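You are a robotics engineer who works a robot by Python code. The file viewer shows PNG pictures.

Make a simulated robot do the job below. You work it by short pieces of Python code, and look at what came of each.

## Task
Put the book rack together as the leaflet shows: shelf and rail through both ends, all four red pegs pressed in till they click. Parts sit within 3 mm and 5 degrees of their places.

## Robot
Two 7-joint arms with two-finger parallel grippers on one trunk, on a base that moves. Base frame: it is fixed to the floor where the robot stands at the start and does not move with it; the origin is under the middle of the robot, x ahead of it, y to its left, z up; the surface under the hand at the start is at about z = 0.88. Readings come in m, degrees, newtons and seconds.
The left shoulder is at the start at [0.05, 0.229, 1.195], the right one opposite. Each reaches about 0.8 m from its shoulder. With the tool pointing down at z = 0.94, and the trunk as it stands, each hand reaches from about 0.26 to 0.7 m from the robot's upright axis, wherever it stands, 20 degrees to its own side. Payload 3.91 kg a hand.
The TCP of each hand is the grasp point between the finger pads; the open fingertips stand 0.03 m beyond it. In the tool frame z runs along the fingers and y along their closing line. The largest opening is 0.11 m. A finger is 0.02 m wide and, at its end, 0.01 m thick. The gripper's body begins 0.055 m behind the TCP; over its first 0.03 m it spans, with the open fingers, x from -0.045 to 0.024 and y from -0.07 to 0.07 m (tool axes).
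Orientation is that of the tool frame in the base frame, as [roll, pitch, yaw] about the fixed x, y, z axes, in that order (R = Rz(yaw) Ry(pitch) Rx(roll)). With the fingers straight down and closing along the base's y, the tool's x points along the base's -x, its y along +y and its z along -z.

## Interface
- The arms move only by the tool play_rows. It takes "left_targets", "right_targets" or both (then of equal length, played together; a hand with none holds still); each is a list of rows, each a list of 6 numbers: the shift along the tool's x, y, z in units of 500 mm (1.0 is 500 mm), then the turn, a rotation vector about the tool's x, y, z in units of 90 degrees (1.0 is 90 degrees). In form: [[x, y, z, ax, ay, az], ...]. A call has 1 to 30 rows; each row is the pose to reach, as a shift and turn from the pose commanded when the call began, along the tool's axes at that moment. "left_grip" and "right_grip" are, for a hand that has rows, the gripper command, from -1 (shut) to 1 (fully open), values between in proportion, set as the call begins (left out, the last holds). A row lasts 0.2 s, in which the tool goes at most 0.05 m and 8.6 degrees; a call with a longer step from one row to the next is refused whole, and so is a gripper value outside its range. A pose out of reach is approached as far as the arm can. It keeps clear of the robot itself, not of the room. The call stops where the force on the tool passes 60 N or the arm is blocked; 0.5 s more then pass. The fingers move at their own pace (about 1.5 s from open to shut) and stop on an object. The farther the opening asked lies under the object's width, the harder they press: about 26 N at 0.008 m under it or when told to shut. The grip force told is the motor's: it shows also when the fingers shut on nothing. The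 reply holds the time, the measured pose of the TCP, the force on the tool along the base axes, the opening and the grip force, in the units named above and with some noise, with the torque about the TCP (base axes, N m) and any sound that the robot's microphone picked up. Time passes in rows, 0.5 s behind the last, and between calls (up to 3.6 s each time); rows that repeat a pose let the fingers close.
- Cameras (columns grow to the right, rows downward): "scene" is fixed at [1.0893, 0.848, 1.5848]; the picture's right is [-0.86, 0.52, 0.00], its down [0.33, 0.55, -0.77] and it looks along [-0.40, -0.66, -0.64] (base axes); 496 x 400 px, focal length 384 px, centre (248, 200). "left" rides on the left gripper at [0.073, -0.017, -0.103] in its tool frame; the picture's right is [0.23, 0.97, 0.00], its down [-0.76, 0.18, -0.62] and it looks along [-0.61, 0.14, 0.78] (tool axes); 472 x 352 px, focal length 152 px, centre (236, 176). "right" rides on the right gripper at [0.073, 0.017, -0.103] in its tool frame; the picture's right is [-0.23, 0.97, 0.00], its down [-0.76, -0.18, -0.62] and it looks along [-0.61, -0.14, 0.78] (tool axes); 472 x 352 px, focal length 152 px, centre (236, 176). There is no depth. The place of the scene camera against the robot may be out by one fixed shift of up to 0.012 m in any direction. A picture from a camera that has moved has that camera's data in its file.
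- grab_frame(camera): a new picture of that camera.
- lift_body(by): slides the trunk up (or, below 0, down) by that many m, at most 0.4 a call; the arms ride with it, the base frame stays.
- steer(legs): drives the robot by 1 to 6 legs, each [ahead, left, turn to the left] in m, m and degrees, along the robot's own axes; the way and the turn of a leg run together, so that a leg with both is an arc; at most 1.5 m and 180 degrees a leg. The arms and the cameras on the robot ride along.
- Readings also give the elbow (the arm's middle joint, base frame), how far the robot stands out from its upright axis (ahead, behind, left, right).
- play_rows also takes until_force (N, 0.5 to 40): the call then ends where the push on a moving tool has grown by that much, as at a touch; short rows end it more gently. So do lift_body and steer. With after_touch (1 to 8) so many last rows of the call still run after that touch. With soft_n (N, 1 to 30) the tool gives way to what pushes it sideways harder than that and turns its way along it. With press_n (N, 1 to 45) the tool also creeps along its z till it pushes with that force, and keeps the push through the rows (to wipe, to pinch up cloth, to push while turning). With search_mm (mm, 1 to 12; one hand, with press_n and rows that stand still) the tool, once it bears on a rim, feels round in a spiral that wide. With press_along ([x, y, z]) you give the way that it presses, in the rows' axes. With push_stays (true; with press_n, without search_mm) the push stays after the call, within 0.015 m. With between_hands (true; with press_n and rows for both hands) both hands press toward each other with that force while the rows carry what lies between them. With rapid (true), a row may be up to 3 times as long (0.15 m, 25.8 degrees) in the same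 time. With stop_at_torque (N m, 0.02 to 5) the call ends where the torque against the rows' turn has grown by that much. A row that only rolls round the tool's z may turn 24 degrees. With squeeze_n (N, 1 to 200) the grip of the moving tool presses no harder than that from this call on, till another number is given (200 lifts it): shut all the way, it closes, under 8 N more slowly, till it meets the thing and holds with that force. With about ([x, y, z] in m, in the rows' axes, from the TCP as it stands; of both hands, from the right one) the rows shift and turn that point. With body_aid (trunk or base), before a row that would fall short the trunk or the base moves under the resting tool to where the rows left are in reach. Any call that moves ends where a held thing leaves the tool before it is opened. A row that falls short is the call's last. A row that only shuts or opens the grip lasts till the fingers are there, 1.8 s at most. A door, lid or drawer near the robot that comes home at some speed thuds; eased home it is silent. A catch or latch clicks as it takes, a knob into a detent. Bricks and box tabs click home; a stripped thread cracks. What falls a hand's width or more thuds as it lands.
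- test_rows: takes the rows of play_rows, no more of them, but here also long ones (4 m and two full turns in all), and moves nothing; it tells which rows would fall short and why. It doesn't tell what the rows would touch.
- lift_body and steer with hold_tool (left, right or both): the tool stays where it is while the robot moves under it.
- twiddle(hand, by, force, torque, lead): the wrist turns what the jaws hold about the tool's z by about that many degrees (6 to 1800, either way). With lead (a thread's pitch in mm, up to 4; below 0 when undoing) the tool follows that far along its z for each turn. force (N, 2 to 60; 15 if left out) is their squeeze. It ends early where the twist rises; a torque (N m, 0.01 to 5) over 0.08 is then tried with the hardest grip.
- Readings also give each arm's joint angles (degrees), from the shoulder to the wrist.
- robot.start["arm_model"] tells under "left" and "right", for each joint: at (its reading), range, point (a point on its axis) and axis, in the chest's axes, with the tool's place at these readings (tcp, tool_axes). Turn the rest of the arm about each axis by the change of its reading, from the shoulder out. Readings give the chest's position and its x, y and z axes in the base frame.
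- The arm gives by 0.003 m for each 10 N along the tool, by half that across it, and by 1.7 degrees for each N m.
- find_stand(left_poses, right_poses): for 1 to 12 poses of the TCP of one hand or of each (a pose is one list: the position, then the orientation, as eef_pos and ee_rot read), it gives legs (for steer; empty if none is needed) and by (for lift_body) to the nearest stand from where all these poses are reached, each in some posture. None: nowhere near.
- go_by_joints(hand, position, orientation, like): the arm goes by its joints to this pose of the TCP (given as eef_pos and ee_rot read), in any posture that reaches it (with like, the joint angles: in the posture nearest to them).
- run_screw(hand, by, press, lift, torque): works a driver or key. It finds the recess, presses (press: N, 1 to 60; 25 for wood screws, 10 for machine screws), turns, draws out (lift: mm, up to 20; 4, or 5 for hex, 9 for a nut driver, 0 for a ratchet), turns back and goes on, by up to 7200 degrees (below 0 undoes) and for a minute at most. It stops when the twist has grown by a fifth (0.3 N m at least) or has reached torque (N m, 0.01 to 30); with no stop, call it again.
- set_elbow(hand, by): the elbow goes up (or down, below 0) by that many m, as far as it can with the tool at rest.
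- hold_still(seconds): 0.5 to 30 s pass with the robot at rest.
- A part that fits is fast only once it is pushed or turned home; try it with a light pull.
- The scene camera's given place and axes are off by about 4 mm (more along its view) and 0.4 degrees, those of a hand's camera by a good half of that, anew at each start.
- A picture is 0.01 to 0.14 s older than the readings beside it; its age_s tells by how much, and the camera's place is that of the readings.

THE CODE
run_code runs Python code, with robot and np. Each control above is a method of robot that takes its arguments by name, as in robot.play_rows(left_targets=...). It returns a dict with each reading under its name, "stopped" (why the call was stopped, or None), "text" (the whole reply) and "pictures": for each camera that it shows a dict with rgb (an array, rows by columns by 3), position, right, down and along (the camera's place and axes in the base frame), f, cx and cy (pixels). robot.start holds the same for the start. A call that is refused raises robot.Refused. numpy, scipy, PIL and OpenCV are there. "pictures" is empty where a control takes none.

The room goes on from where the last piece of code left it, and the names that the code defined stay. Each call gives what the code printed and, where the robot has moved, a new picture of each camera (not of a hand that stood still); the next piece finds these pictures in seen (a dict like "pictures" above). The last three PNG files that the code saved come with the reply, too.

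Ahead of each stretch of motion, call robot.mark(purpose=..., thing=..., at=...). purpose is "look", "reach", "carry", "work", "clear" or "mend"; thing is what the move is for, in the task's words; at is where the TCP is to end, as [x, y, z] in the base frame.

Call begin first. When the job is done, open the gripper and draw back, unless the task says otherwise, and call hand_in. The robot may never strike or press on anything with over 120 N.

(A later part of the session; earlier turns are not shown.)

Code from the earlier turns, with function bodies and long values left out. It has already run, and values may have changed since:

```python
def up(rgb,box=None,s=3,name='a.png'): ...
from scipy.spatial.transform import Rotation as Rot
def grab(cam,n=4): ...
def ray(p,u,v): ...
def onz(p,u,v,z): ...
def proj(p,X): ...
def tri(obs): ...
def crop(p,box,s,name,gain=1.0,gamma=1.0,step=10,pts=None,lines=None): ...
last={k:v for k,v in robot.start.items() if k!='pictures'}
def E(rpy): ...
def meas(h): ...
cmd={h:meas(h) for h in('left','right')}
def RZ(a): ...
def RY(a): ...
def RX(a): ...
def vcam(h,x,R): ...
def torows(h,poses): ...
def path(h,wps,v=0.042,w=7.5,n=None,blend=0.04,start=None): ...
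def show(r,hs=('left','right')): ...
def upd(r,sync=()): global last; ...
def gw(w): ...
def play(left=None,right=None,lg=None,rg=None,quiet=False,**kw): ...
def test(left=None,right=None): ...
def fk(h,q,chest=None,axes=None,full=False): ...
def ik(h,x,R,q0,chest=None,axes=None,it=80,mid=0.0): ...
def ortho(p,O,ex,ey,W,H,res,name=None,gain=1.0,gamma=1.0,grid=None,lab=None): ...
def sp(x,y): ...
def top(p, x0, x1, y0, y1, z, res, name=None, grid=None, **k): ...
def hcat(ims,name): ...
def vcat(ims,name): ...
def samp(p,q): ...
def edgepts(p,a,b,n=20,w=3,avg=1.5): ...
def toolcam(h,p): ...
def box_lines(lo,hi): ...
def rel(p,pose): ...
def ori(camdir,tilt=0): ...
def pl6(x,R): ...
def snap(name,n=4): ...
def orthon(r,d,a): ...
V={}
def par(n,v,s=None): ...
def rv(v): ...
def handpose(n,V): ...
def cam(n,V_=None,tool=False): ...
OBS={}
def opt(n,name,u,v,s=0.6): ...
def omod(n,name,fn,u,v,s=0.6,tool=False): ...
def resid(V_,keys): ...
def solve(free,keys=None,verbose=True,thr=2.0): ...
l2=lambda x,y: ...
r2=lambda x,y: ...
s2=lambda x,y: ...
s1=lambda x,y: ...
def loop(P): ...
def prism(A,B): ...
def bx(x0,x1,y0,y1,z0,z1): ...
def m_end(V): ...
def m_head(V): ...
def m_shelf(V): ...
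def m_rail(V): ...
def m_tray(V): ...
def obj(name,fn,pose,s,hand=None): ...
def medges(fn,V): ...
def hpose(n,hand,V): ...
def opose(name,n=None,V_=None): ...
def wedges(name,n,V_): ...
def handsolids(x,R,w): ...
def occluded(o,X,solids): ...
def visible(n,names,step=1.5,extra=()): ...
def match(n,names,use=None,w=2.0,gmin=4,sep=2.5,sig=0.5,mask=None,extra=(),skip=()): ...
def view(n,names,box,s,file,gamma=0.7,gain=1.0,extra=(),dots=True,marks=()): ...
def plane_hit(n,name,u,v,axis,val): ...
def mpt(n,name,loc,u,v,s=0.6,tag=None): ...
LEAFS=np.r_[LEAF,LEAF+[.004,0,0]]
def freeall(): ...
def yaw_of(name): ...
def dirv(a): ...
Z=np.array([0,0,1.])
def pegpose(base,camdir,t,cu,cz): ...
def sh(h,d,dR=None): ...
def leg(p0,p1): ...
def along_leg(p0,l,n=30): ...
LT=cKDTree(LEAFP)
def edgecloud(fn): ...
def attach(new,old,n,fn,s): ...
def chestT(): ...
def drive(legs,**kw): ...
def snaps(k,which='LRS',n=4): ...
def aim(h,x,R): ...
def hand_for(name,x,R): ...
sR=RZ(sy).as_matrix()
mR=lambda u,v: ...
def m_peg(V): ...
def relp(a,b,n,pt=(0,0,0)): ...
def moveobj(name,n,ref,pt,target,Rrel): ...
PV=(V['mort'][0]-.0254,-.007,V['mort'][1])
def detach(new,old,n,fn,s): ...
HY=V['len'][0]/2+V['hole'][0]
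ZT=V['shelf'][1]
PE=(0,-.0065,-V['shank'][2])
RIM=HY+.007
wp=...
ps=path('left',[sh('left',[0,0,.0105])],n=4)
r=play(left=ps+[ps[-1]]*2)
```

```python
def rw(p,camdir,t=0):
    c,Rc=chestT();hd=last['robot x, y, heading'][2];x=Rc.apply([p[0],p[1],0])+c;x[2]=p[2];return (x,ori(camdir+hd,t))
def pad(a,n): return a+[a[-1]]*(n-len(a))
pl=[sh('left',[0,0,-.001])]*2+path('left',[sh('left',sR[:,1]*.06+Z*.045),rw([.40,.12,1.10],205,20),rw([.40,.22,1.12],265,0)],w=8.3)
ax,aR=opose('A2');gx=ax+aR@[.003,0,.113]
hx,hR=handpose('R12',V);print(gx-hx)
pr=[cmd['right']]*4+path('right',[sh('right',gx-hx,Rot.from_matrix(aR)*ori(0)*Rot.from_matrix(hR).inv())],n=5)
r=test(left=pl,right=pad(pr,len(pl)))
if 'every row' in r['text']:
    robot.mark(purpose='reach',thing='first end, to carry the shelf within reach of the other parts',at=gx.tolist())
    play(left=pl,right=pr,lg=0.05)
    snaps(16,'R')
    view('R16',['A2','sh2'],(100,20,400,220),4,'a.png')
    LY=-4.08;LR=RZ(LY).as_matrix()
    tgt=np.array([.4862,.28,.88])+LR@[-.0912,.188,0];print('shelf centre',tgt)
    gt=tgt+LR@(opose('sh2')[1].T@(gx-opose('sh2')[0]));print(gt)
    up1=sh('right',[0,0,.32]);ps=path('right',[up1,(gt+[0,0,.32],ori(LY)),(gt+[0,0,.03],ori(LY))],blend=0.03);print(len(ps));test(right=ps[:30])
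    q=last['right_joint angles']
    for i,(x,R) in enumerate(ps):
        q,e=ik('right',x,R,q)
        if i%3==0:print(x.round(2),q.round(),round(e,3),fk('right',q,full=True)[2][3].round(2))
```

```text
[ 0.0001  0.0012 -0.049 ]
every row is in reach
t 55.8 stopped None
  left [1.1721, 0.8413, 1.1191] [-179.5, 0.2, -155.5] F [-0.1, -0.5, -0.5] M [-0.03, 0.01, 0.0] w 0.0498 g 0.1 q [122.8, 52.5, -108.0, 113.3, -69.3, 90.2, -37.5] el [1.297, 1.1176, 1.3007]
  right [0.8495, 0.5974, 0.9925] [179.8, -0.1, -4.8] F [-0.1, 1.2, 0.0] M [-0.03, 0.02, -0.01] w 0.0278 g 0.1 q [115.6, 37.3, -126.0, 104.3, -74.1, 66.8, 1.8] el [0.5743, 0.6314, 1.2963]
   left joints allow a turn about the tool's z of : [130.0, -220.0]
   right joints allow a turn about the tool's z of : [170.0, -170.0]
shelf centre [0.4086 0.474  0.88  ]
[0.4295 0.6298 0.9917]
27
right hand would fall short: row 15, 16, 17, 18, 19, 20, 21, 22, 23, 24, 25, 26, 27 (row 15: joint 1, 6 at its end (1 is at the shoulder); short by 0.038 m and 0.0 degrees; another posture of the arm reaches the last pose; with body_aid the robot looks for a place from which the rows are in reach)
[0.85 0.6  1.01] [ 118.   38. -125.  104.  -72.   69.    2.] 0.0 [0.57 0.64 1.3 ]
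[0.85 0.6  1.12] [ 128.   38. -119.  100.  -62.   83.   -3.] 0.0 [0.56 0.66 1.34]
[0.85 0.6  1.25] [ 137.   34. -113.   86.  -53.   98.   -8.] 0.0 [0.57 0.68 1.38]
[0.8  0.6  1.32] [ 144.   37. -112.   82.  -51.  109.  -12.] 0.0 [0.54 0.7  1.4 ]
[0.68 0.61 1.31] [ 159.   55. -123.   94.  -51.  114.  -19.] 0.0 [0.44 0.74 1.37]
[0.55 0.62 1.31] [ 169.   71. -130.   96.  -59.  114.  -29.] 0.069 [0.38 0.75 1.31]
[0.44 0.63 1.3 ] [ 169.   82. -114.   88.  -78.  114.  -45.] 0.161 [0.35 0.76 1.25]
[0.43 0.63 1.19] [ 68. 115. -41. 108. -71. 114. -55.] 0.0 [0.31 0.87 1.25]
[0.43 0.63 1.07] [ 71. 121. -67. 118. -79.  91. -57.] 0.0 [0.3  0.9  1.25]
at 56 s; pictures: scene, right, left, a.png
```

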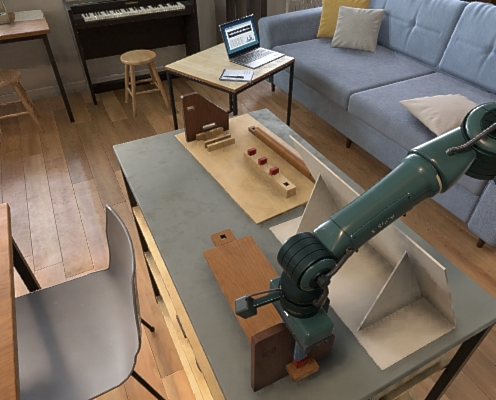

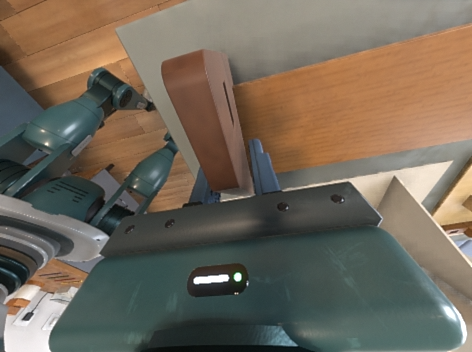

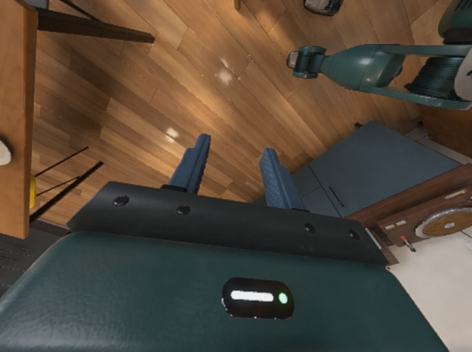

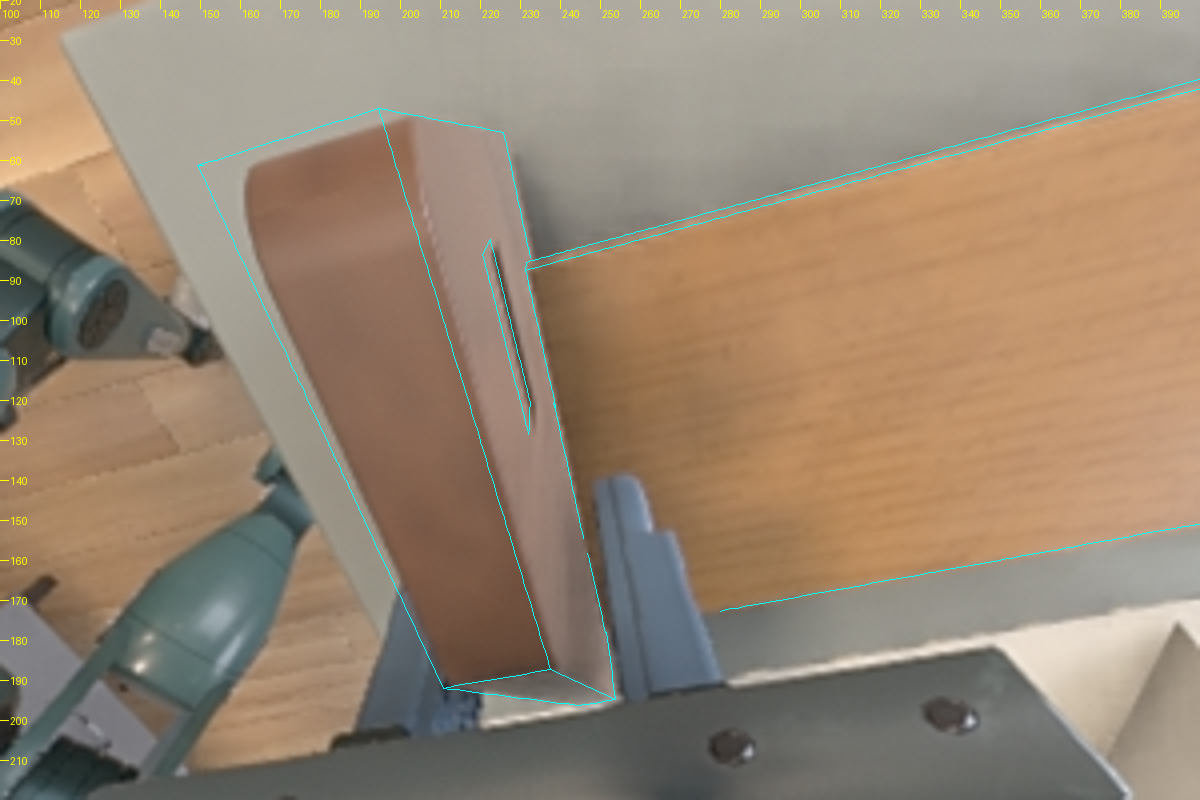

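```python
robot.mark(purpose='carry',thing='shelf with its first end, to the free strip beside the parts',at=gt.tolist())
a=sh('right',[0,-.001,0])
ps=[a]*3+path('right',[sh('right',[0,-.001,.04])],n=6,start=a)
r=play(right=ps+[ps[-1]]*2,rg=0);snaps(17,'RS')
crop(S17,(190,200,380,400),6,'a.png')
```

```text
t 58.2 stopped None
  right [0.8513, 0.5953, 1.0314] [-179.9, -0.1, -4.9] F [0.3, 0.2, -6.6] M [0.71, -0.07, -0.05] w 0.0139 g 25.7 q [119.2, 38.1, -123.2, 103.7, -70.4, 71.8, 0.4] el [0.5662, 0.6403, 1.3102]
   left_mean force : [-0.11, -0.19, -0.05]
   right_mean force : [-0.1, -0.05, -6.03]
   right joints allow a turn about the tool's z of : [180.0, -170.0]
at 58 s; pictures: scene, right, a.png
```

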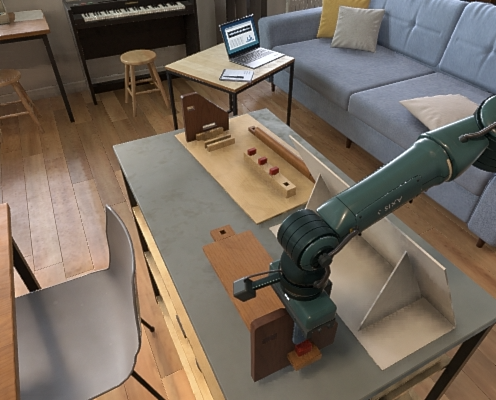

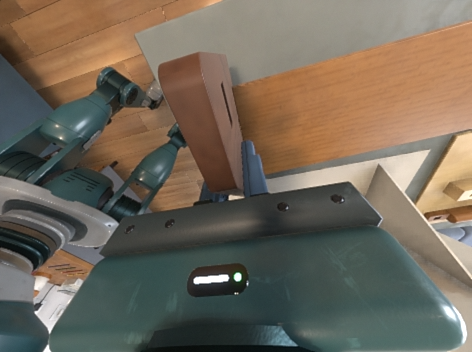

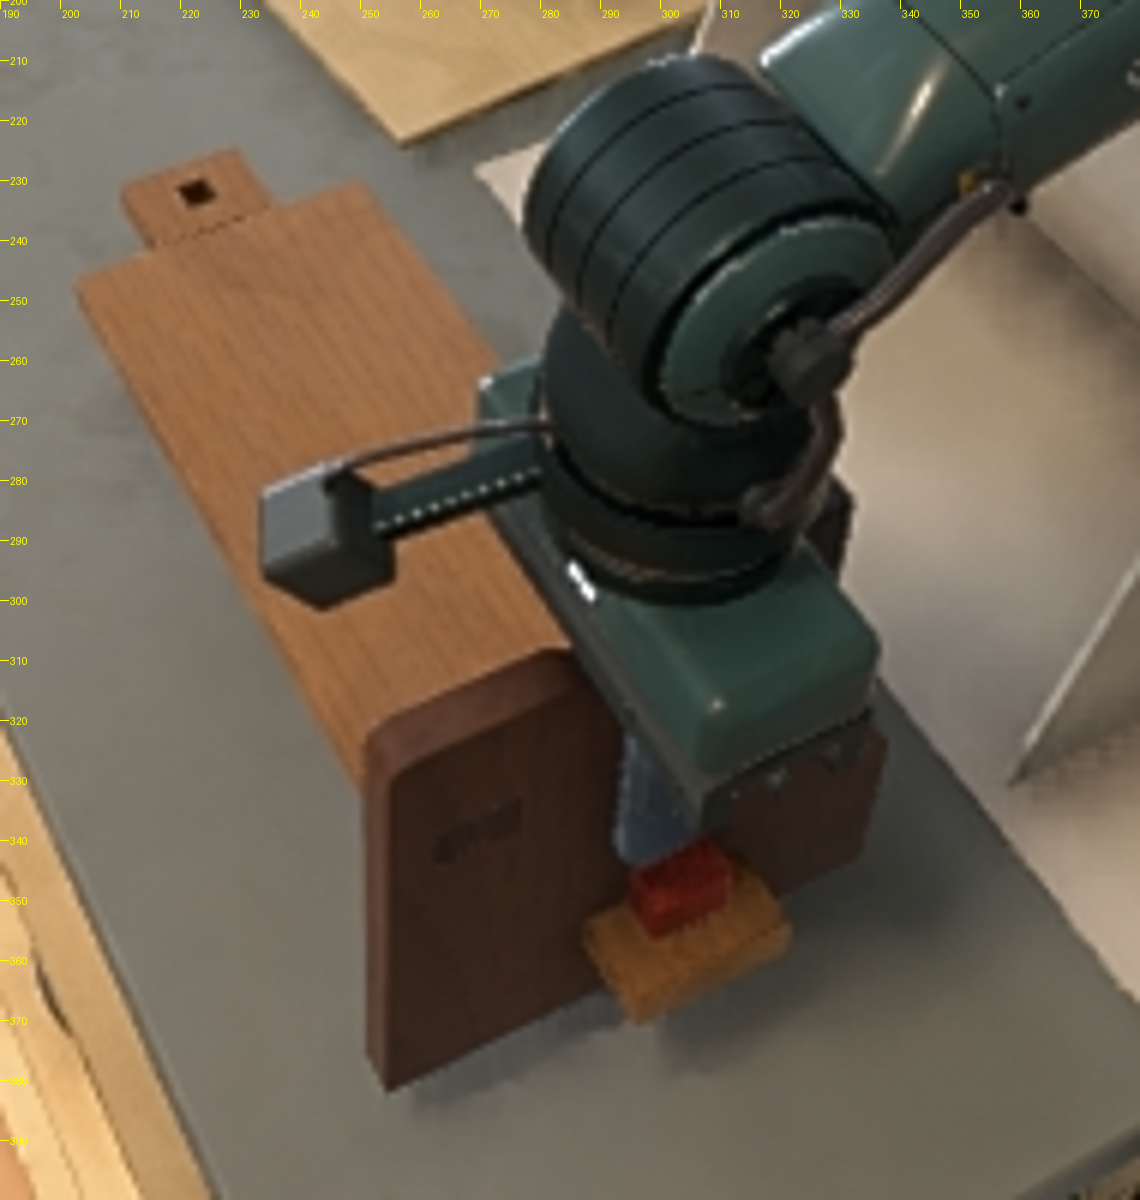

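```python
attach('A3','A2','R16',m_end,[.002,.002,.002,.03,.03,.02]);attach('sh3','sh2','R16',m_shelf,[.005,.005,.02,.05,.03,.03])
mpt('S17','sh3',lambda V:(0,-HY,ZT),190+196/6,200+192/6);mpt('S17','sh3',lambda V:(.06,-.1496,ZT),190+75/6,200+281/6);mpt('S17','sh3',lambda V:(.025,.191,ZT-.0135),190+638/6,200+1026/6);mpt('S17','sh3',lambda V:(-.025,.191,ZT),190+794/6,200+928/6)
K=lambda k_:[k for k in OBS if k[0][1:]==str(k_)]
solve(['osh3'],K(17),verbose=False)
for w in(4,2.5,1.5):
    match('R17',['A3','sh3'],w=w,skip=[('A3',12)],mask=mR);match('S17',['A3','sh3'],w=min(w,2.5),gmin=2,mask=lambda u,v:v>335 or (v<255 and u<275))
    solve(['dR17','osh3','oA3'],K(17),verbose=w<2)
for o in('A3','sh3'):x,R=opose(o,'R17');print(o,x,Rot.from_matrix(R).as_euler('xyz',degrees=True))
print(relp('A3','sh3','R17',PV))
ps=path('right',[sh('right',[0,0,.1]),sh('right',[-.05,.01,.29],RZ(.9))],v=0.036)
r=test(right=ps)
if 'every row' in r['text']:
    play(right=ps)
    x,R=opose('sh3');print('far batten z',x+R@[0,-.13,0],'tip',x+R@[0,-.191,.029])
```

```text
A3 [-0.0027  0.0004  0.1133 -3.141  -0.0004  0.0005]
sh3 [-0.0096  0.1568  0.1127 -3.1366  0.0016 -0.003 ]
rms 0.32 616
A3 [0.8475 0.597  0.9178] [ 0.18   -0.0042 -4.861 ]
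sh3 [0.8273 0.4434 0.907 ] [ 4.03    0.1149 -4.8705]
(array([-0.0242,  0.1506,  0.0369]), array([-3.85, -0.12,  0.02]))
every row is in reach
t 60.9 stopped None
  right [0.7999, 0.6065, 1.3214] [179.4, 0.0, -4.1] F [0.1, 1.6, -6.3] M [0.66, -0.12, 0.02] w 0.0139 g 26.1 q [143.7, 37.1, -110.5, 81.8, -50.9, 109.7, -12.4] el [0.5383, 0.7032, 1.399]
   right joints allow a turn about the tool's z of : [200.0, -160.0]
far batten z [0.7691 0.3218 1.192 ] tip [0.7647 0.2594 1.2175]
at 61 s; pictures: scene, right
```

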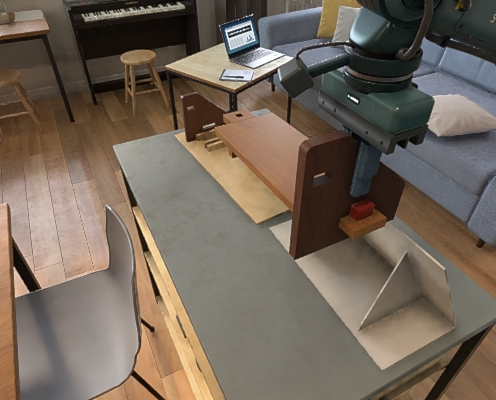

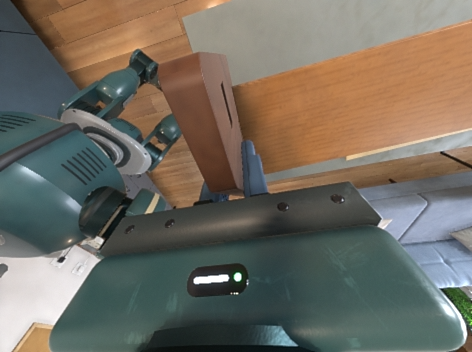

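```python
b=last['robot x, y, heading']
r=drive([leg(b,(b[0]-.385,b[1]+.025,b[2]))]);snaps(18,'RS')
view('S18',['A3','sh3'],(250,30,496,260),5,'a.png')
```

```text
t 64.3 stopped None
  left [0.7852, 0.8643, 1.1188] [-179.5, 0.2, -156.1] F [0.3, 0.1, -0.4] M [0.02, 0.01, -0.03] w 0.0498 g 0.0 q [122.9, 52.5, -108.0, 113.3, -69.1, 90.3, -37.5] el [0.9113, 1.1348, 1.2997]
  right [0.4094, 0.6313, 1.32] [179.7, 0.0, -4.6] F [0.5, 0.2, -5.8] M [0.68, -0.08, -0.01] w 0.0139 g 25.6 q [143.7, 37.2, -110.5, 81.8, -50.9, 109.7, -12.4] el [0.1496, 0.7285, 1.3996]
[0.3979, 1.1089, -60.7] [0.3972, 1.1074, 1.1944] [[0.4881, -0.8728, -0.0005], [0.8728, 0.4881, 0.0005], [-0.0002, -0.0006, 1.0]] [0.501, 0.295, 0.53, 0.473]
at 64 s; pictures: scene, right, left, a.png
```

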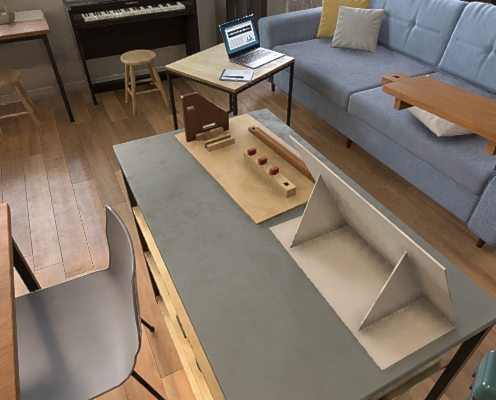

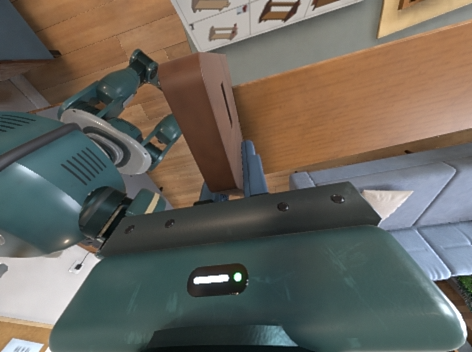

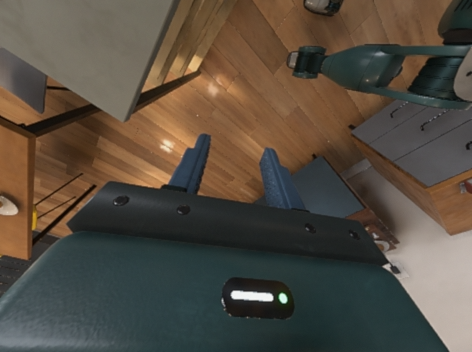

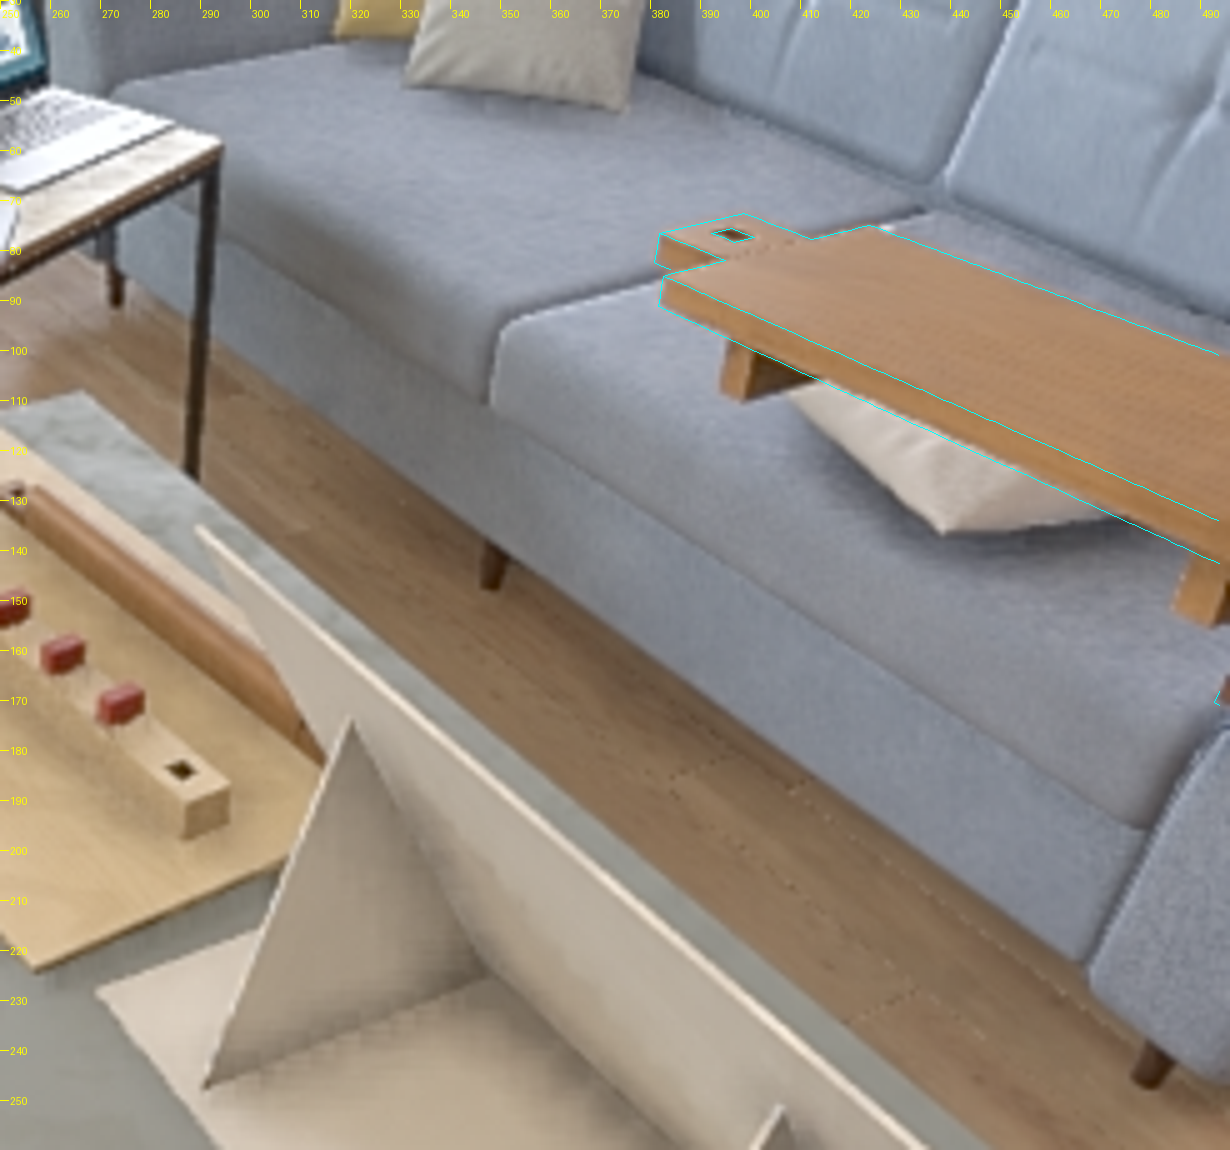

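```python
endT=tgt+LR@[.0066,.1566,0]
a=moveobj('A3','R18',(endT,LR),(0,0,0),(-.002,0,.035),RZ(0))
ps=path('right',[a],v=0.036);r=test(right=ps)
if 'every row' in r['text']:
    play(right=ps);snaps(19,'RS')
    for w in(2.5,1.5):
        match('R19',['A3','sh3','tray'],use=['tray'],w=w);solve(['dR19'],K(19),verbose=False)
    print(V['dR19'])
    for o in('A3','sh3'):x,R=opose(o,'R19');print(o,x,Rot.from_matrix(R).as_euler('xyz',degrees=True))
    print(endT,tgt)
    crop(R19,(100,0,472,220),4,'a.png',gamma=.7,lines=[[[.4862,.28,.883],[.516,.70,.883]],[[.354,.28,.88],[.386,.725,.88]],[endT+LR@[.081,-.01,0],endT+LR@[.081,-.35,0]]])
```

```text
every row is in reach
t 66.9 stopped None
  right [0.4319, 0.63, 1.0282] [180.0, -0.3, -4.6] F [0.4, 0.5, -7.0] M [0.66, -0.08, 0.01] w 0.0139 g 26.0 q [120.1, 44.5, -123.3, 109.8, -73.3, 72.9, 0.4] el [0.1443, 0.6703, 1.3006]
   right joints allow a turn about the tool's z of : [180.0, -170.0]
[0. 0. 0. 0. 0. 0.]
A3 [0.4288 0.63   0.9147] [-0.0268 -0.2526 -4.5189]
sh3 [0.4096 0.4762 0.9044] [ 3.8232 -0.1335 -4.5288]
[0.4263 0.6297 0.88  ] [0.4086 0.474  0.88  ]
at 67 s; pictures: scene, right, a.png
```

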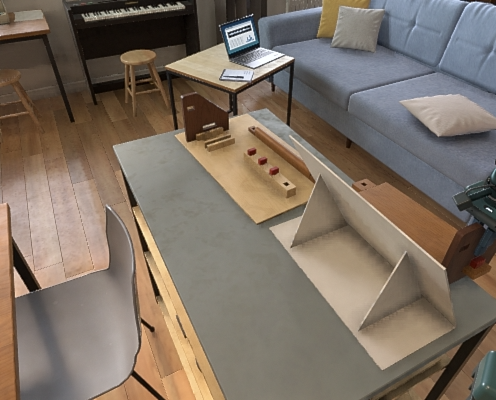

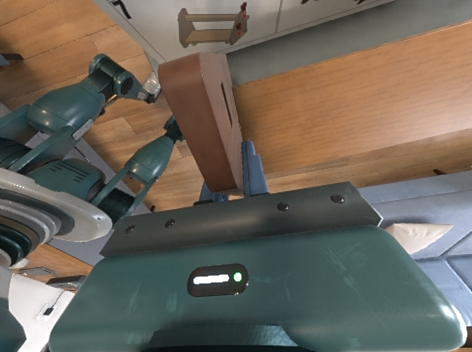

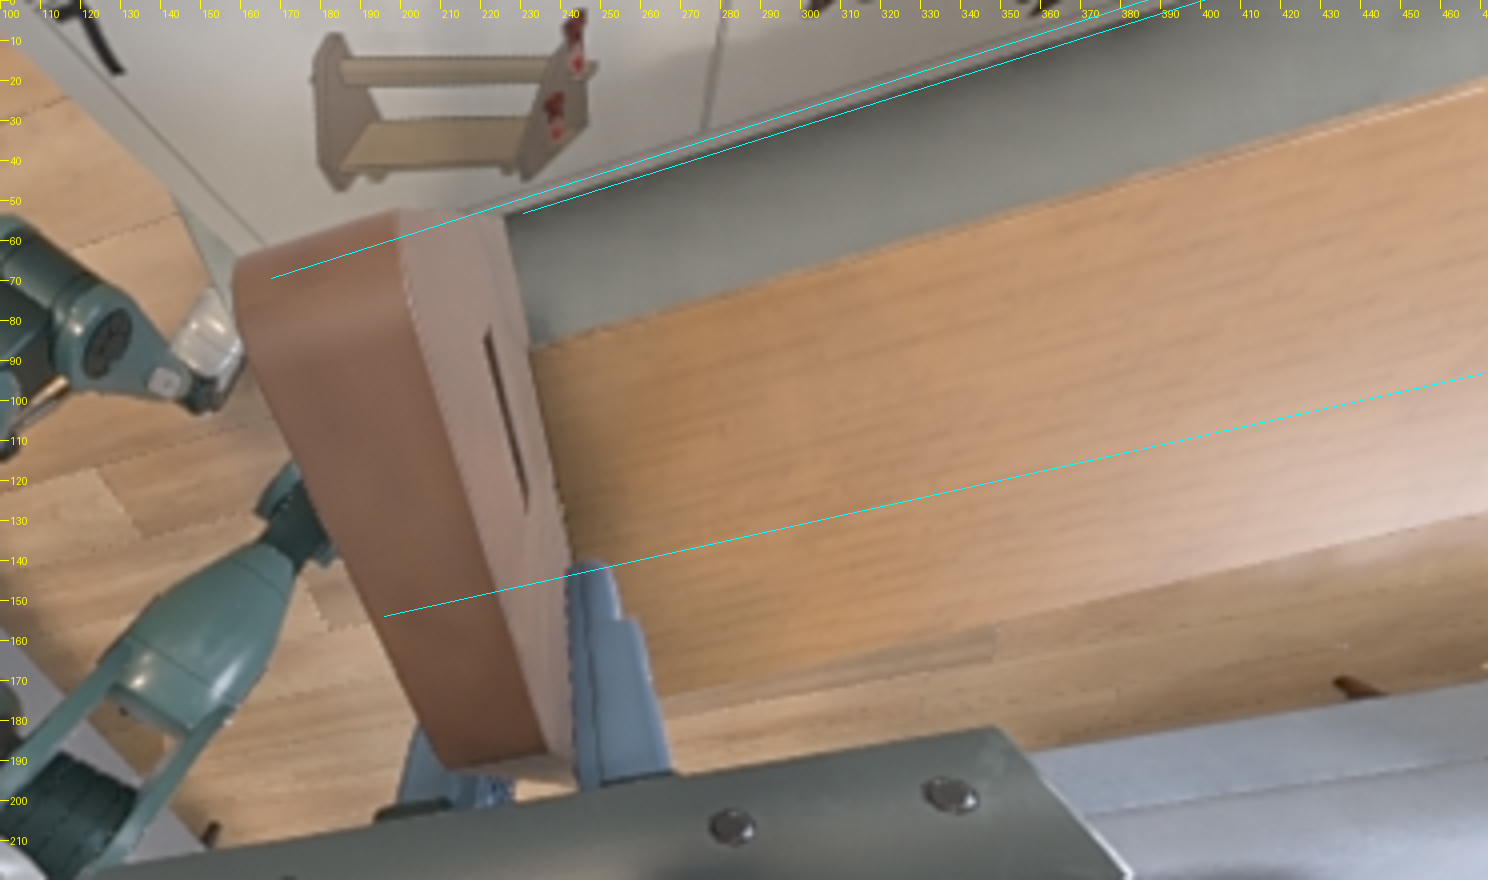

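```python
a=moveobj('A3','R19',(endT,LR),(0,0,0),(-.0025,0,.02),RZ(-.2));b_=moveobj('A3','R19',(endT,LR),(0,0,0),(-.0025,0,-.002),RZ(-.2)*RX(.3))
ps=path('right',[a,b_],n=9,blend=0.004)
r=play(right=ps+[ps[-1]]*2,until_force=10);snaps(20,'RS')
x,R=opose('A3','R20');print(x,Rot.from_matrix(R).as_euler('xyz',degrees=True))
crop(R20,(100,0,472,220),4,'a.png',gamma=.7)
```

```text
t 69.3 stopped None
  right [0.4258, 0.6274, 0.9931] [180.0, 0.1, -4.0] F [0.1, 0.6, -3.5] M [0.11, -0.07, -0.04] w 0.0139 g 25.7 q [116.2, 44.8, -125.1, 109.9, -77.4, 69.6, 0.5] el [0.1469, 0.6636, 1.285]
   left_mean force : [0.05, -0.27, -0.05]
   right_mean force : [-0.34, 0.62, -3.04]
   right joints allow a turn about the tool's z of : [170.0, -170.0]
[0.4219 0.6274 0.8796] [-0.0263  0.1474 -3.9189]
at 69 s; pictures: scene, right, a.png
```

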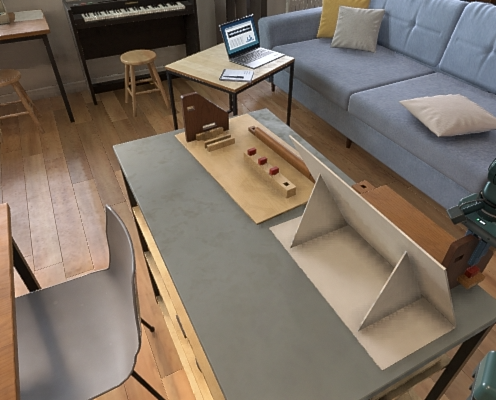

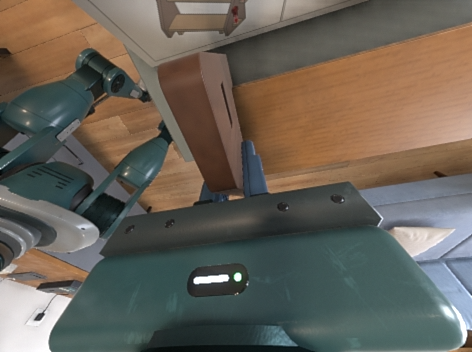

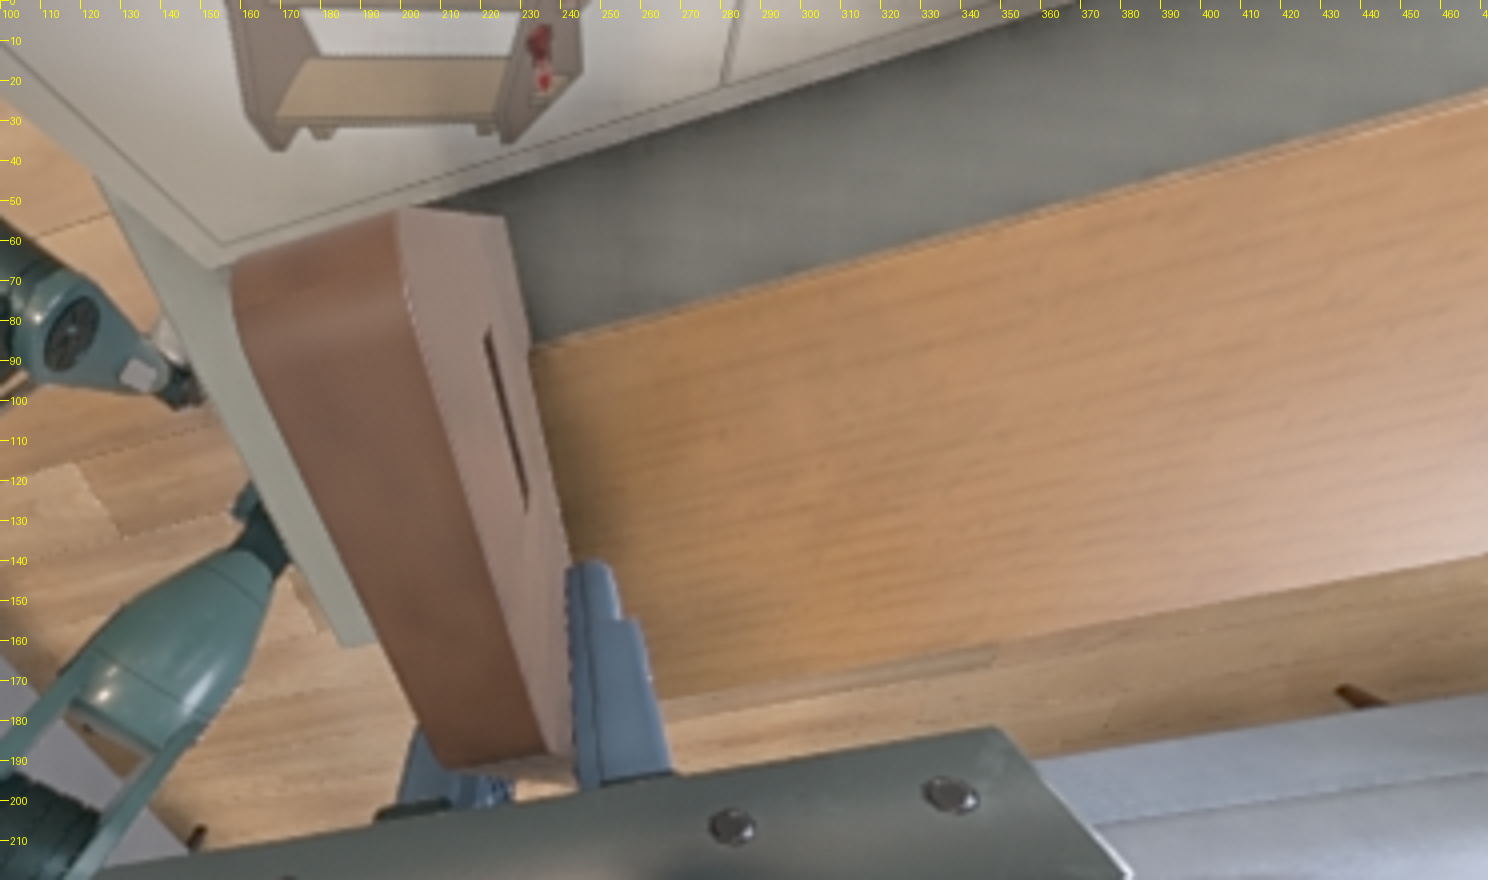

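```python
TASKS=[('right','rail pick',[.456,.075,.917],91,-45),('right','rail in',[.47,.53,1.02],86,-45),('right','B pick',[.612,-.224,1.004],1,0),('right','B up',[.60,-.224,1.07],1,0),('right','B place',[.40,.31,.996],-4,0),('right','p4 pick',[.562,-.025,.95],271,32),('right','p place',[.39,.28,.955],266,32),('right','p3 pick',[.562,.05,.95],271,0),('right','p top',[.455,.29,1.04],266,0),('left','p2 pick',[.561,.11,.948],271,0),('left','p2 up',[.561,.11,1.0],271,0),('left','p2 place',[.478,.645,1.04],86,0),('left','hold',[.46,.42,1.02],266,-45)]
for bx_,by_,hd in[(.07,.27,0),(.07,.25,-4),(.05,.22,0)]:
    ch=[bx_,by_,1.195];ax=RZ(hd).as_matrix().T;print(bx_,by_,hd)
    for h,nm,x,cd,t in TASKS:
        s7=((cd+30+180)%360-180) if h=='left' else ((30-cd+180)%360-180)
        q,e=ik(h,np.array(x),ori(cd,t),[105,20,-115,80,-60,75,s7],ch,ax,mid=1);print('  ',nm,q.round(),round(e,4),fk(h,q,ch,ax,True)[2][3].round(2))
print(robot.find_stand(left_poses=[pl6(x,ori(cd,t)) for h,n_,x,cd,t in TASKS if h=='left'],right_poses=[pl6(x,ori(cd,t)) for h,n_,x,cd,t in TASKS if h=='right'])['text'])
# how far the knees stand out
c=cam('R20');b=last['robot x, y, heading']
print(tri([(cam('R2'),45,32),(cam('S2'),390,182)])[0],tri([(cam('R2'),125,125),(cam('S2'),337,150)])[0])
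```

```text
0.07 0.27 0
   rail pick [  76.   69. -101.  110.  -58.   45.  -73.] 0.0 [ 0.25 -0.24  1.16]
   rail in [  99.   -9. -107.   80.  -77.   28.   -0.] 0.0 [0.42 0.11 1.24]
   B pick [ 100.   54. -110.   55.  -78.   84.   -2.] 0.0 [ 0.31 -0.2   1.22]
   B up [ 109.   56. -110.   58.  -79.   91.   -1.] 0.0 [ 0.3  -0.21  1.25]
   B place [ 112.    5. -112.  109.  -73.   65.  100.] 0.0 [0.41 0.03 1.31]
   p4 pick [  88.   61. -103.   84.  -57.   66.  101.] 0.0 [ 0.29 -0.22  1.19]
   p place [  37.   24.  -53.  127. -122.   90.  171.] 0.0008 [ 0.3  -0.07  0.97]
   p3 pick [ 102.   42. -117.   94.  -82.   71.  138.] 0.0 [ 0.36 -0.15  1.24]
   p top [ 125.    5. -121.  101.  -56.   61.  171.] 0.0001 [0.38 0.03 1.37]
   p2 pick [  88.  -22. -104.   38.  -81.   81.  -29.] 0.0148 [0.4  0.36 1.18]
   p2 up [  95.  -22. -104.   39.  -75.   84.  -28.] 0.0077 [0.4  0.36 1.22]
   p2 place [ 113.   74. -110.  109.  -84.   90.  119.] 0.0 [0.22 0.79 1.23]
   hold [ 90.  65. -98. 116. -56.  53. -58.] 0.0 [0.27 0.77 1.19]
0.07 0.25 -4
   rail pick [  76.   60. -100.  108.  -60.   45.  -69.] 0.0 [ 0.25 -0.25  1.15]
   rail in [  96.  -17. -104.   70.  -74.   32.   -7.] 0.0 [0.4  0.11 1.22]
   B pick [  99.   47. -110.   53.  -77.   83.   -0.] 0.0 [ 0.31 -0.21  1.22]
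   B up [ 107.   49. -110.   57.  -77.   90.    1.] 0.0 [ 0.3  -0.22  1.25]
   B place [ 111.   -3. -110.  102.  -72.   66.   97.] 0.0 [0.4  0.03 1.3 ]
   p4 pick [  88.   53. -102.   81.  -57.   66.  103.] 0.0 [ 0.29 -0.23  1.18]
   p place [  41.   18.  -58.  122. -123.   89.  171.] 0.0007 [ 0.3  -0.07  0.97]
   p3 pick [ 101.   32. -116.   89.  -80.   70.  138.] 0.0 [ 0.36 -0.15  1.24]
   p top [ 120.   -1. -115.   94.  -58.   66.  171.] 0.0 [0.38 0.02 1.34]
   p2 pick [  94.  -12. -110.   53.  -74.   76.  -22.] 0.0 [0.43 0.37 1.21]
   p2 up [ 100.  -11. -108.   55.  -70.   79.  -22.] 0.0 [0.43 0.37 1.24]
   p2 place [ 113.   84. -108.  110.  -86.   94.  116.] 0.0 [0.21 0.78 1.21]
   hold [ 91.  75. -99. 119. -55.  55. -61.] 0.0 [0.26 0.76 1.19]
0.05 0.22 0
   rail pick [  77.   60. -101.  108.  -61.   42.  -65.] 0.0 [ 0.27 -0.27  1.15]
   rail in [  93.  -19. -103.   62.  -72.   35.  -11.] 0.0 [0.39 0.11 1.21]
   B pick [ 100.   50. -110.   57.  -78.   83.    4.] 0.0 [ 0.31 -0.23  1.23]
   B up [ 108.   51. -110.   60.  -77.   91.    6.] 0.0 [ 0.3  -0.24  1.25]
   B place [ 110.   -4. -110.   96.  -71.   68.   96.] 0.0 [0.39 0.03 1.29]
   p4 pick [  88.   54. -103.   82.  -58.   64.  106.] 0.0 [ 0.3  -0.25  1.18]
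   p place [  40.   14.  -55.  118. -126.   91.  171.] 0.0006 [ 0.3  -0.07  0.97]
   p3 pick [ 101.   32. -117.   87.  -79.   70.  140.] 0.0 [ 0.37 -0.16  1.24]
   p top [ 119.   -2. -116.   88.  -58.   67.  171.] 0.0001 [0.38 0.02 1.34]
   p2 pick [  92.  -14. -109.   47.  -75.   77.  -29.] 0.0 [0.4  0.35 1.2 ]
   p2 up [  98.  -14. -108.   49.  -71.   81.  -29.] 0.0 [0.39 0.36 1.23]
   p2 place [ 112.   75. -110.   99.  -84.   90.  109.] 0.0 [0.19 0.74 1.23]
   hold [ 90.  69. -97. 109. -51.  60. -68.] 0.0 [0.23 0.73 1.19]
legs: None
by: None
[0.0583 0.1527 0.7121] [ 0.0872 -0.1156  0.7095]
at 69 s; pictures: scene
```

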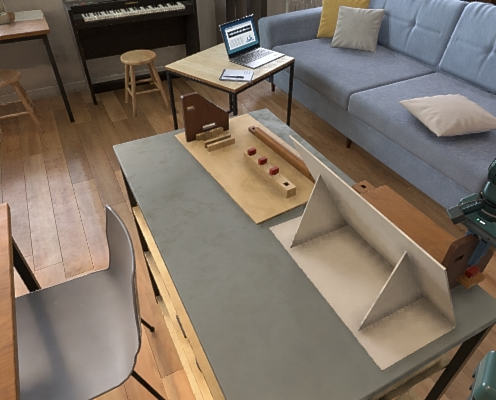

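```python
a=sh('right',[.002,0,-.003])
play(right=[a]*2)
detach('A4','A3',None,m_end,[.004,.004,.0007,.03,.002,.02])
robot.mark(purpose='clear',thing='shelf with its first end',at=[.41,.66,1.16])
ps=[cmd['right']]*2+path('right',[sh('right',[0,0,.125]),rw([.40,-.19,1.15],80,-15)],blend=0.03)
r=test(right=ps)
if 'every row' in r['text']:
    play(right=ps,rg=0.05);snaps(21,'RS')
    view('R21',['A4'],(100,0,472,220),4,'a.png')
```

```text
t 69.9 stopped None
  right [0.4253, 0.6278, 0.9933] [180.0, 0.0, -4.1] F [-1.6, 1.4, 3.3] M [0.1, -0.12, 0.01] w 0.0139 g 25.8 q [116.3, 44.5, -125.6, 109.7, -77.2, 69.0, 0.3] el [0.1477, 0.6637, 1.2857]
   right joints allow a turn about the tool's z of : [170.0, -170.0]
every row is in reach
t 73.3 stopped None
  right [0.4294, 0.6647, 1.1468] [179.7, -15.0, 19.4] F [0.6, -0.5, 0.2] M [-0.01, 0.01, 0.0] w 0.0501 g 0.1 q [127.8, 55.1, -109.6, 113.6, -60.1, 79.2, -25.0] el [0.0871, 0.6976, 1.3061]
   right joints allow a turn about the tool's z of : [210.0, -150.0]
at 73 s; pictures: scene, right, a.png
```

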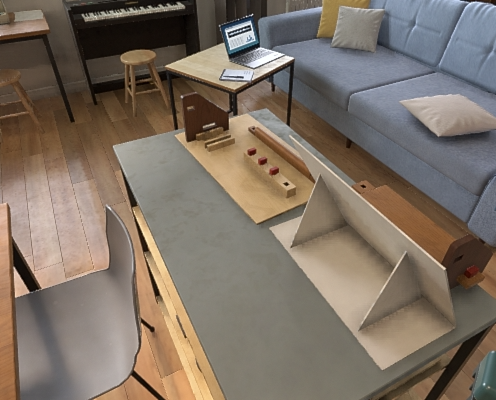

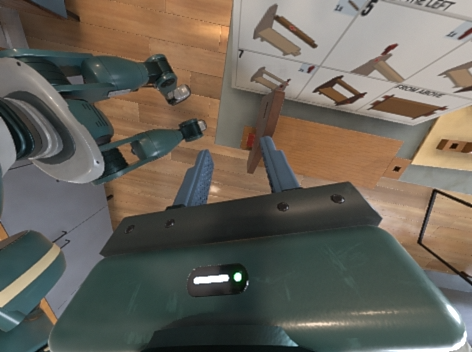

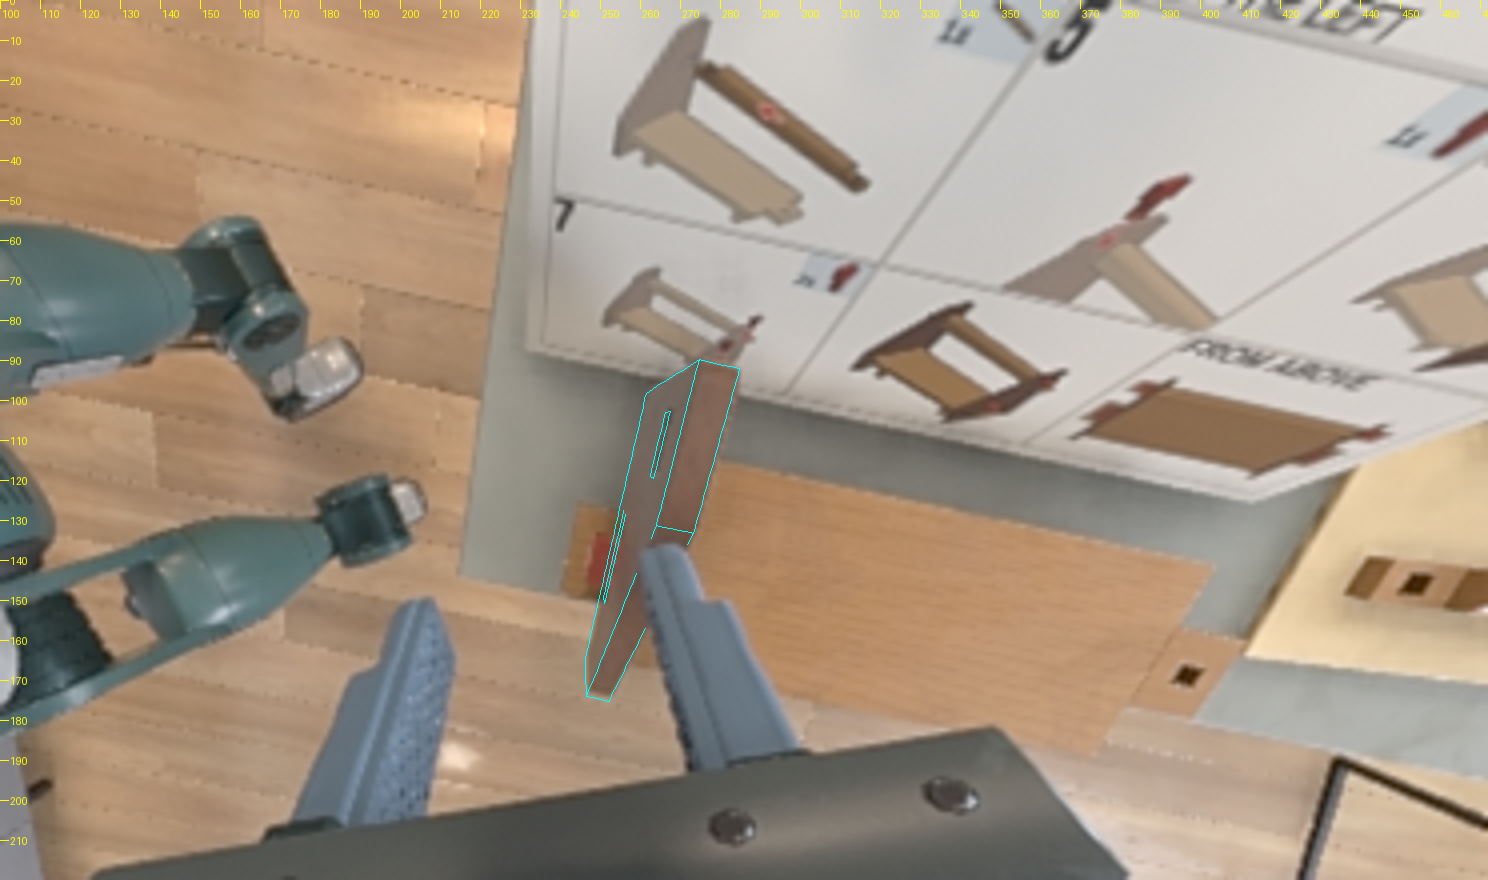

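```python
def handcloud(x,R,w=0.05):
    R=R.as_matrix() if hasattr(R,'as_matrix') else R
    S=handsolids(x,R,w)+[np.array(bx(.06,.10,-.035,.035,-.135,-.09)[1])@R.T+x]
    return np.concatenate([a+np.linspace(0,1,6)[:,None]*(b-a) for s in S for a,b in prism(list(s[:4]),list(s[4:]))])
b=last['robot x, y, heading'];mid=(0.02,.86,-4);fin=(.07,.26,-4)
C=np.concatenate([handcloud(*meas(h)) for h in cmd]);C=RZ(-b[2]).apply(C-[b[0],b[1],0])
legs=[leg(b,mid),leg(mid,fin)];tr=along_leg(b,legs[0],12)+along_leg(mid,legs[1],8)
cl=[LT.query(RZ(p[2]).apply(C)+[p[0],p[1],0])[0].min() for p in tr];print(legs,np.round(cl,3),np.round([np.hypot(p[0]-.385,p[1]-.725) for p in tr],2),C[:,2].min())
if min(cl)>0.05:
    robot.mark(purpose='reach',thing='rail and second red peg',at=[.456,.075,.917])
    drive(legs);snaps(22)
```

```text
[[-0.19405520562615924, -0.4299160436855269, 56.7], [0.0917320867594664, -0.5950506064686883, 0.0]] [0.126 0.142 0.159 0.165 0.166 0.167 0.168 0.169 0.171 0.172 0.173 0.175 0.175 0.163 0.152 0.141 0.115 0.103 0.092 0.08 ] [0.38 0.38 0.38 0.37 0.37 0.37 0.37 0.37 0.38 0.38 0.38 0.39 0.39 0.36 0.35 0.36 0.4  0.44 0.5  0.56] 1.0881670015232374
t 85.9 stopped stopped in leg 2: the robot was blocked (the scanner: something stands in the base's way); the commanded pose is now the measured one
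  left [0.4847, 0.6179, 1.1195] [-179.5, 0.2, -97.7] F [0.0, 0.3, 0.3] M [0.01, 0.03, -0.01] w 0.0498 g 0.0 q [122.9, 52.5, -108.0, 113.3, -69.1, 90.3, -37.5] el [0.3176, 0.8705, 1.3037]
  right [0.466, 0.2093, 1.1463] [179.7, -14.8, 77.4] F [-0.3, 0.4, -0.8] M [0.0, 0.0, 0.01] w 0.0501 g 0.0 q [127.8, 55.0, -109.6, 113.5, -60.1, 79.3, -25.0] el [0.2625, -0.0627, 1.3031]
   stops so far : 1
   stopped in leg 2 : the robot was blocked (the scanner: something stands in the base's way); the commanded pose is now the measured one
[0.0712, 0.4134, -2.5] [0.073, 0.416, 1.1937] [[0.999, -0.0444, 0.0], [0.0444, 0.999, 0.0], [0.0, 0.0, 1.0]] [0.46, 0.295, 0.53, 0.54]
at 86 s; pictures: scene, right, left
```

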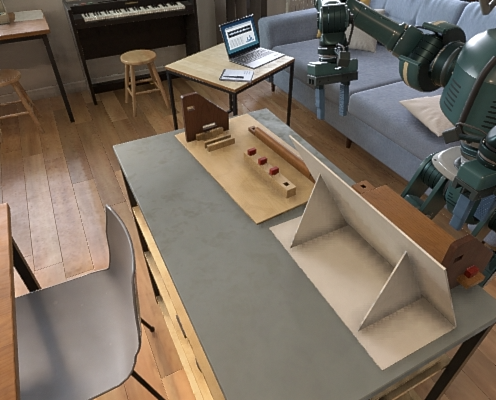

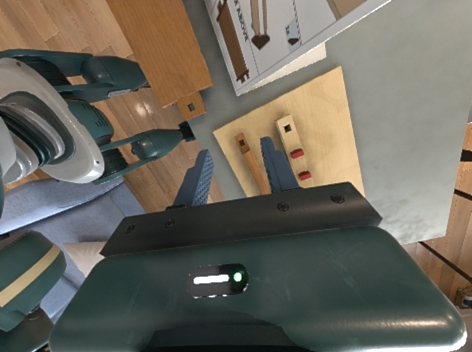

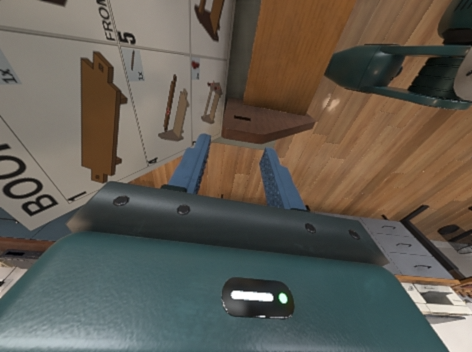

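```python
for h in cmd: cmd[h]=meas(h)
ax,aR=opose('A4');obj('sh4',m_shelf,np.r_[(ax+aR@[-.0066,-.1566,0])[:2],.88,0,0,V['oA4'][5]],[.005,.005,.0005,.001,.001,.02])
for w in(3,2,1.5):
    for n in('R21','R22','L22'): match(n,['A4','sh4','tray','rail0','p2','p3'],w=w,extra=[LEAFS],skip=[('A4',12)])
    match('S21',['A4','sh4'],w=min(w,2),extra=[LEAFS],gmin=3)
    SD=solve(['dR21','dR22','dL22','osh4','oA4'],K(21)+K(22),verbose=w<2)
for n in SD:print(n,V[n],SD[n].round(4))
print(relp('A4','sh4',None,PV))
view('L22',['A4','sh4'],(200,0,380,170),6,'a.png');view('R22',['A4','sh4','tray','rail0','p2','p3'],(90,0,380,200),4,'b.png')
b=last['robot x, y, heading'];fin=(.04,.24,-3)
drive([leg(b,fin)]);snaps(23)
```

```text
rms 0.39 1307
  big ('S21', 'A4', 12) [-1.3 -1.3]
dR21 [ 0.      0.0014 -0.0001 -0.0005  0.0006 -0.0007] [0.0004 0.0003 0.0005 0.0009 0.0017 0.0009]
dR22 [-0.0002  0.001   0.0006  0.0017  0.0002  0.0016] [0.0004 0.0006 0.0005 0.002  0.0014 0.0016]
dL22 [-0.0001  0.0004 -0.0002  0.0017  0.0001 -0.0006] [0.0004 0.0004 0.0005 0.0018 0.0016 0.0017]
osh4 [ 0.4046  0.4721  0.8806 -0.0007  0.0001 -0.0716] [0.0003 0.0003 0.0003 0.0011 0.001  0.0015]
oA4 [ 0.4235  0.6277  0.8792 -0.002   0.0017 -0.0748] [0.0004 0.0003 0.0004 0.0022 0.0018 0.0024]
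(array([-0.0234,  0.1497,  0.0354]), array([-0.08,  0.09, -0.18]))
t 88.2 stopped None
  left [0.455, 0.4428, 1.1189] [-179.5, 0.2, -98.3] F [0.7, 1.0, 0.5] M [0.01, 0.02, 0.03] w 0.0498 g 0.1 q [122.9, 52.5, -108.0, 113.3, -69.2, 90.3, -37.5] el [0.2903, 0.6938, 1.2978]
  right [0.4309, 0.0363, 1.1466] [179.6, -14.7, 76.9] F [-0.1, 0.7, 0.0] M [-0.02, 0.02, 0.03] w 0.0501 g 0.1 q [127.8, 55.0, -109.6, 113.5, -60.1, 79.3, -25.0] el [0.2218, -0.2374, 1.306]
   stops so far : 1
[0.0386, 0.2424, -3.4] [0.0403, 0.2457, 1.1942] [[0.9985, -0.0553, 0.0], [0.0553, 0.9985, -0.0008], [0.0001, 0.0008, 1.0]] [0.46, 0.295, 0.531, 0.539]
at 88 s; pictures: scene, right, left, a.png, b.png
```

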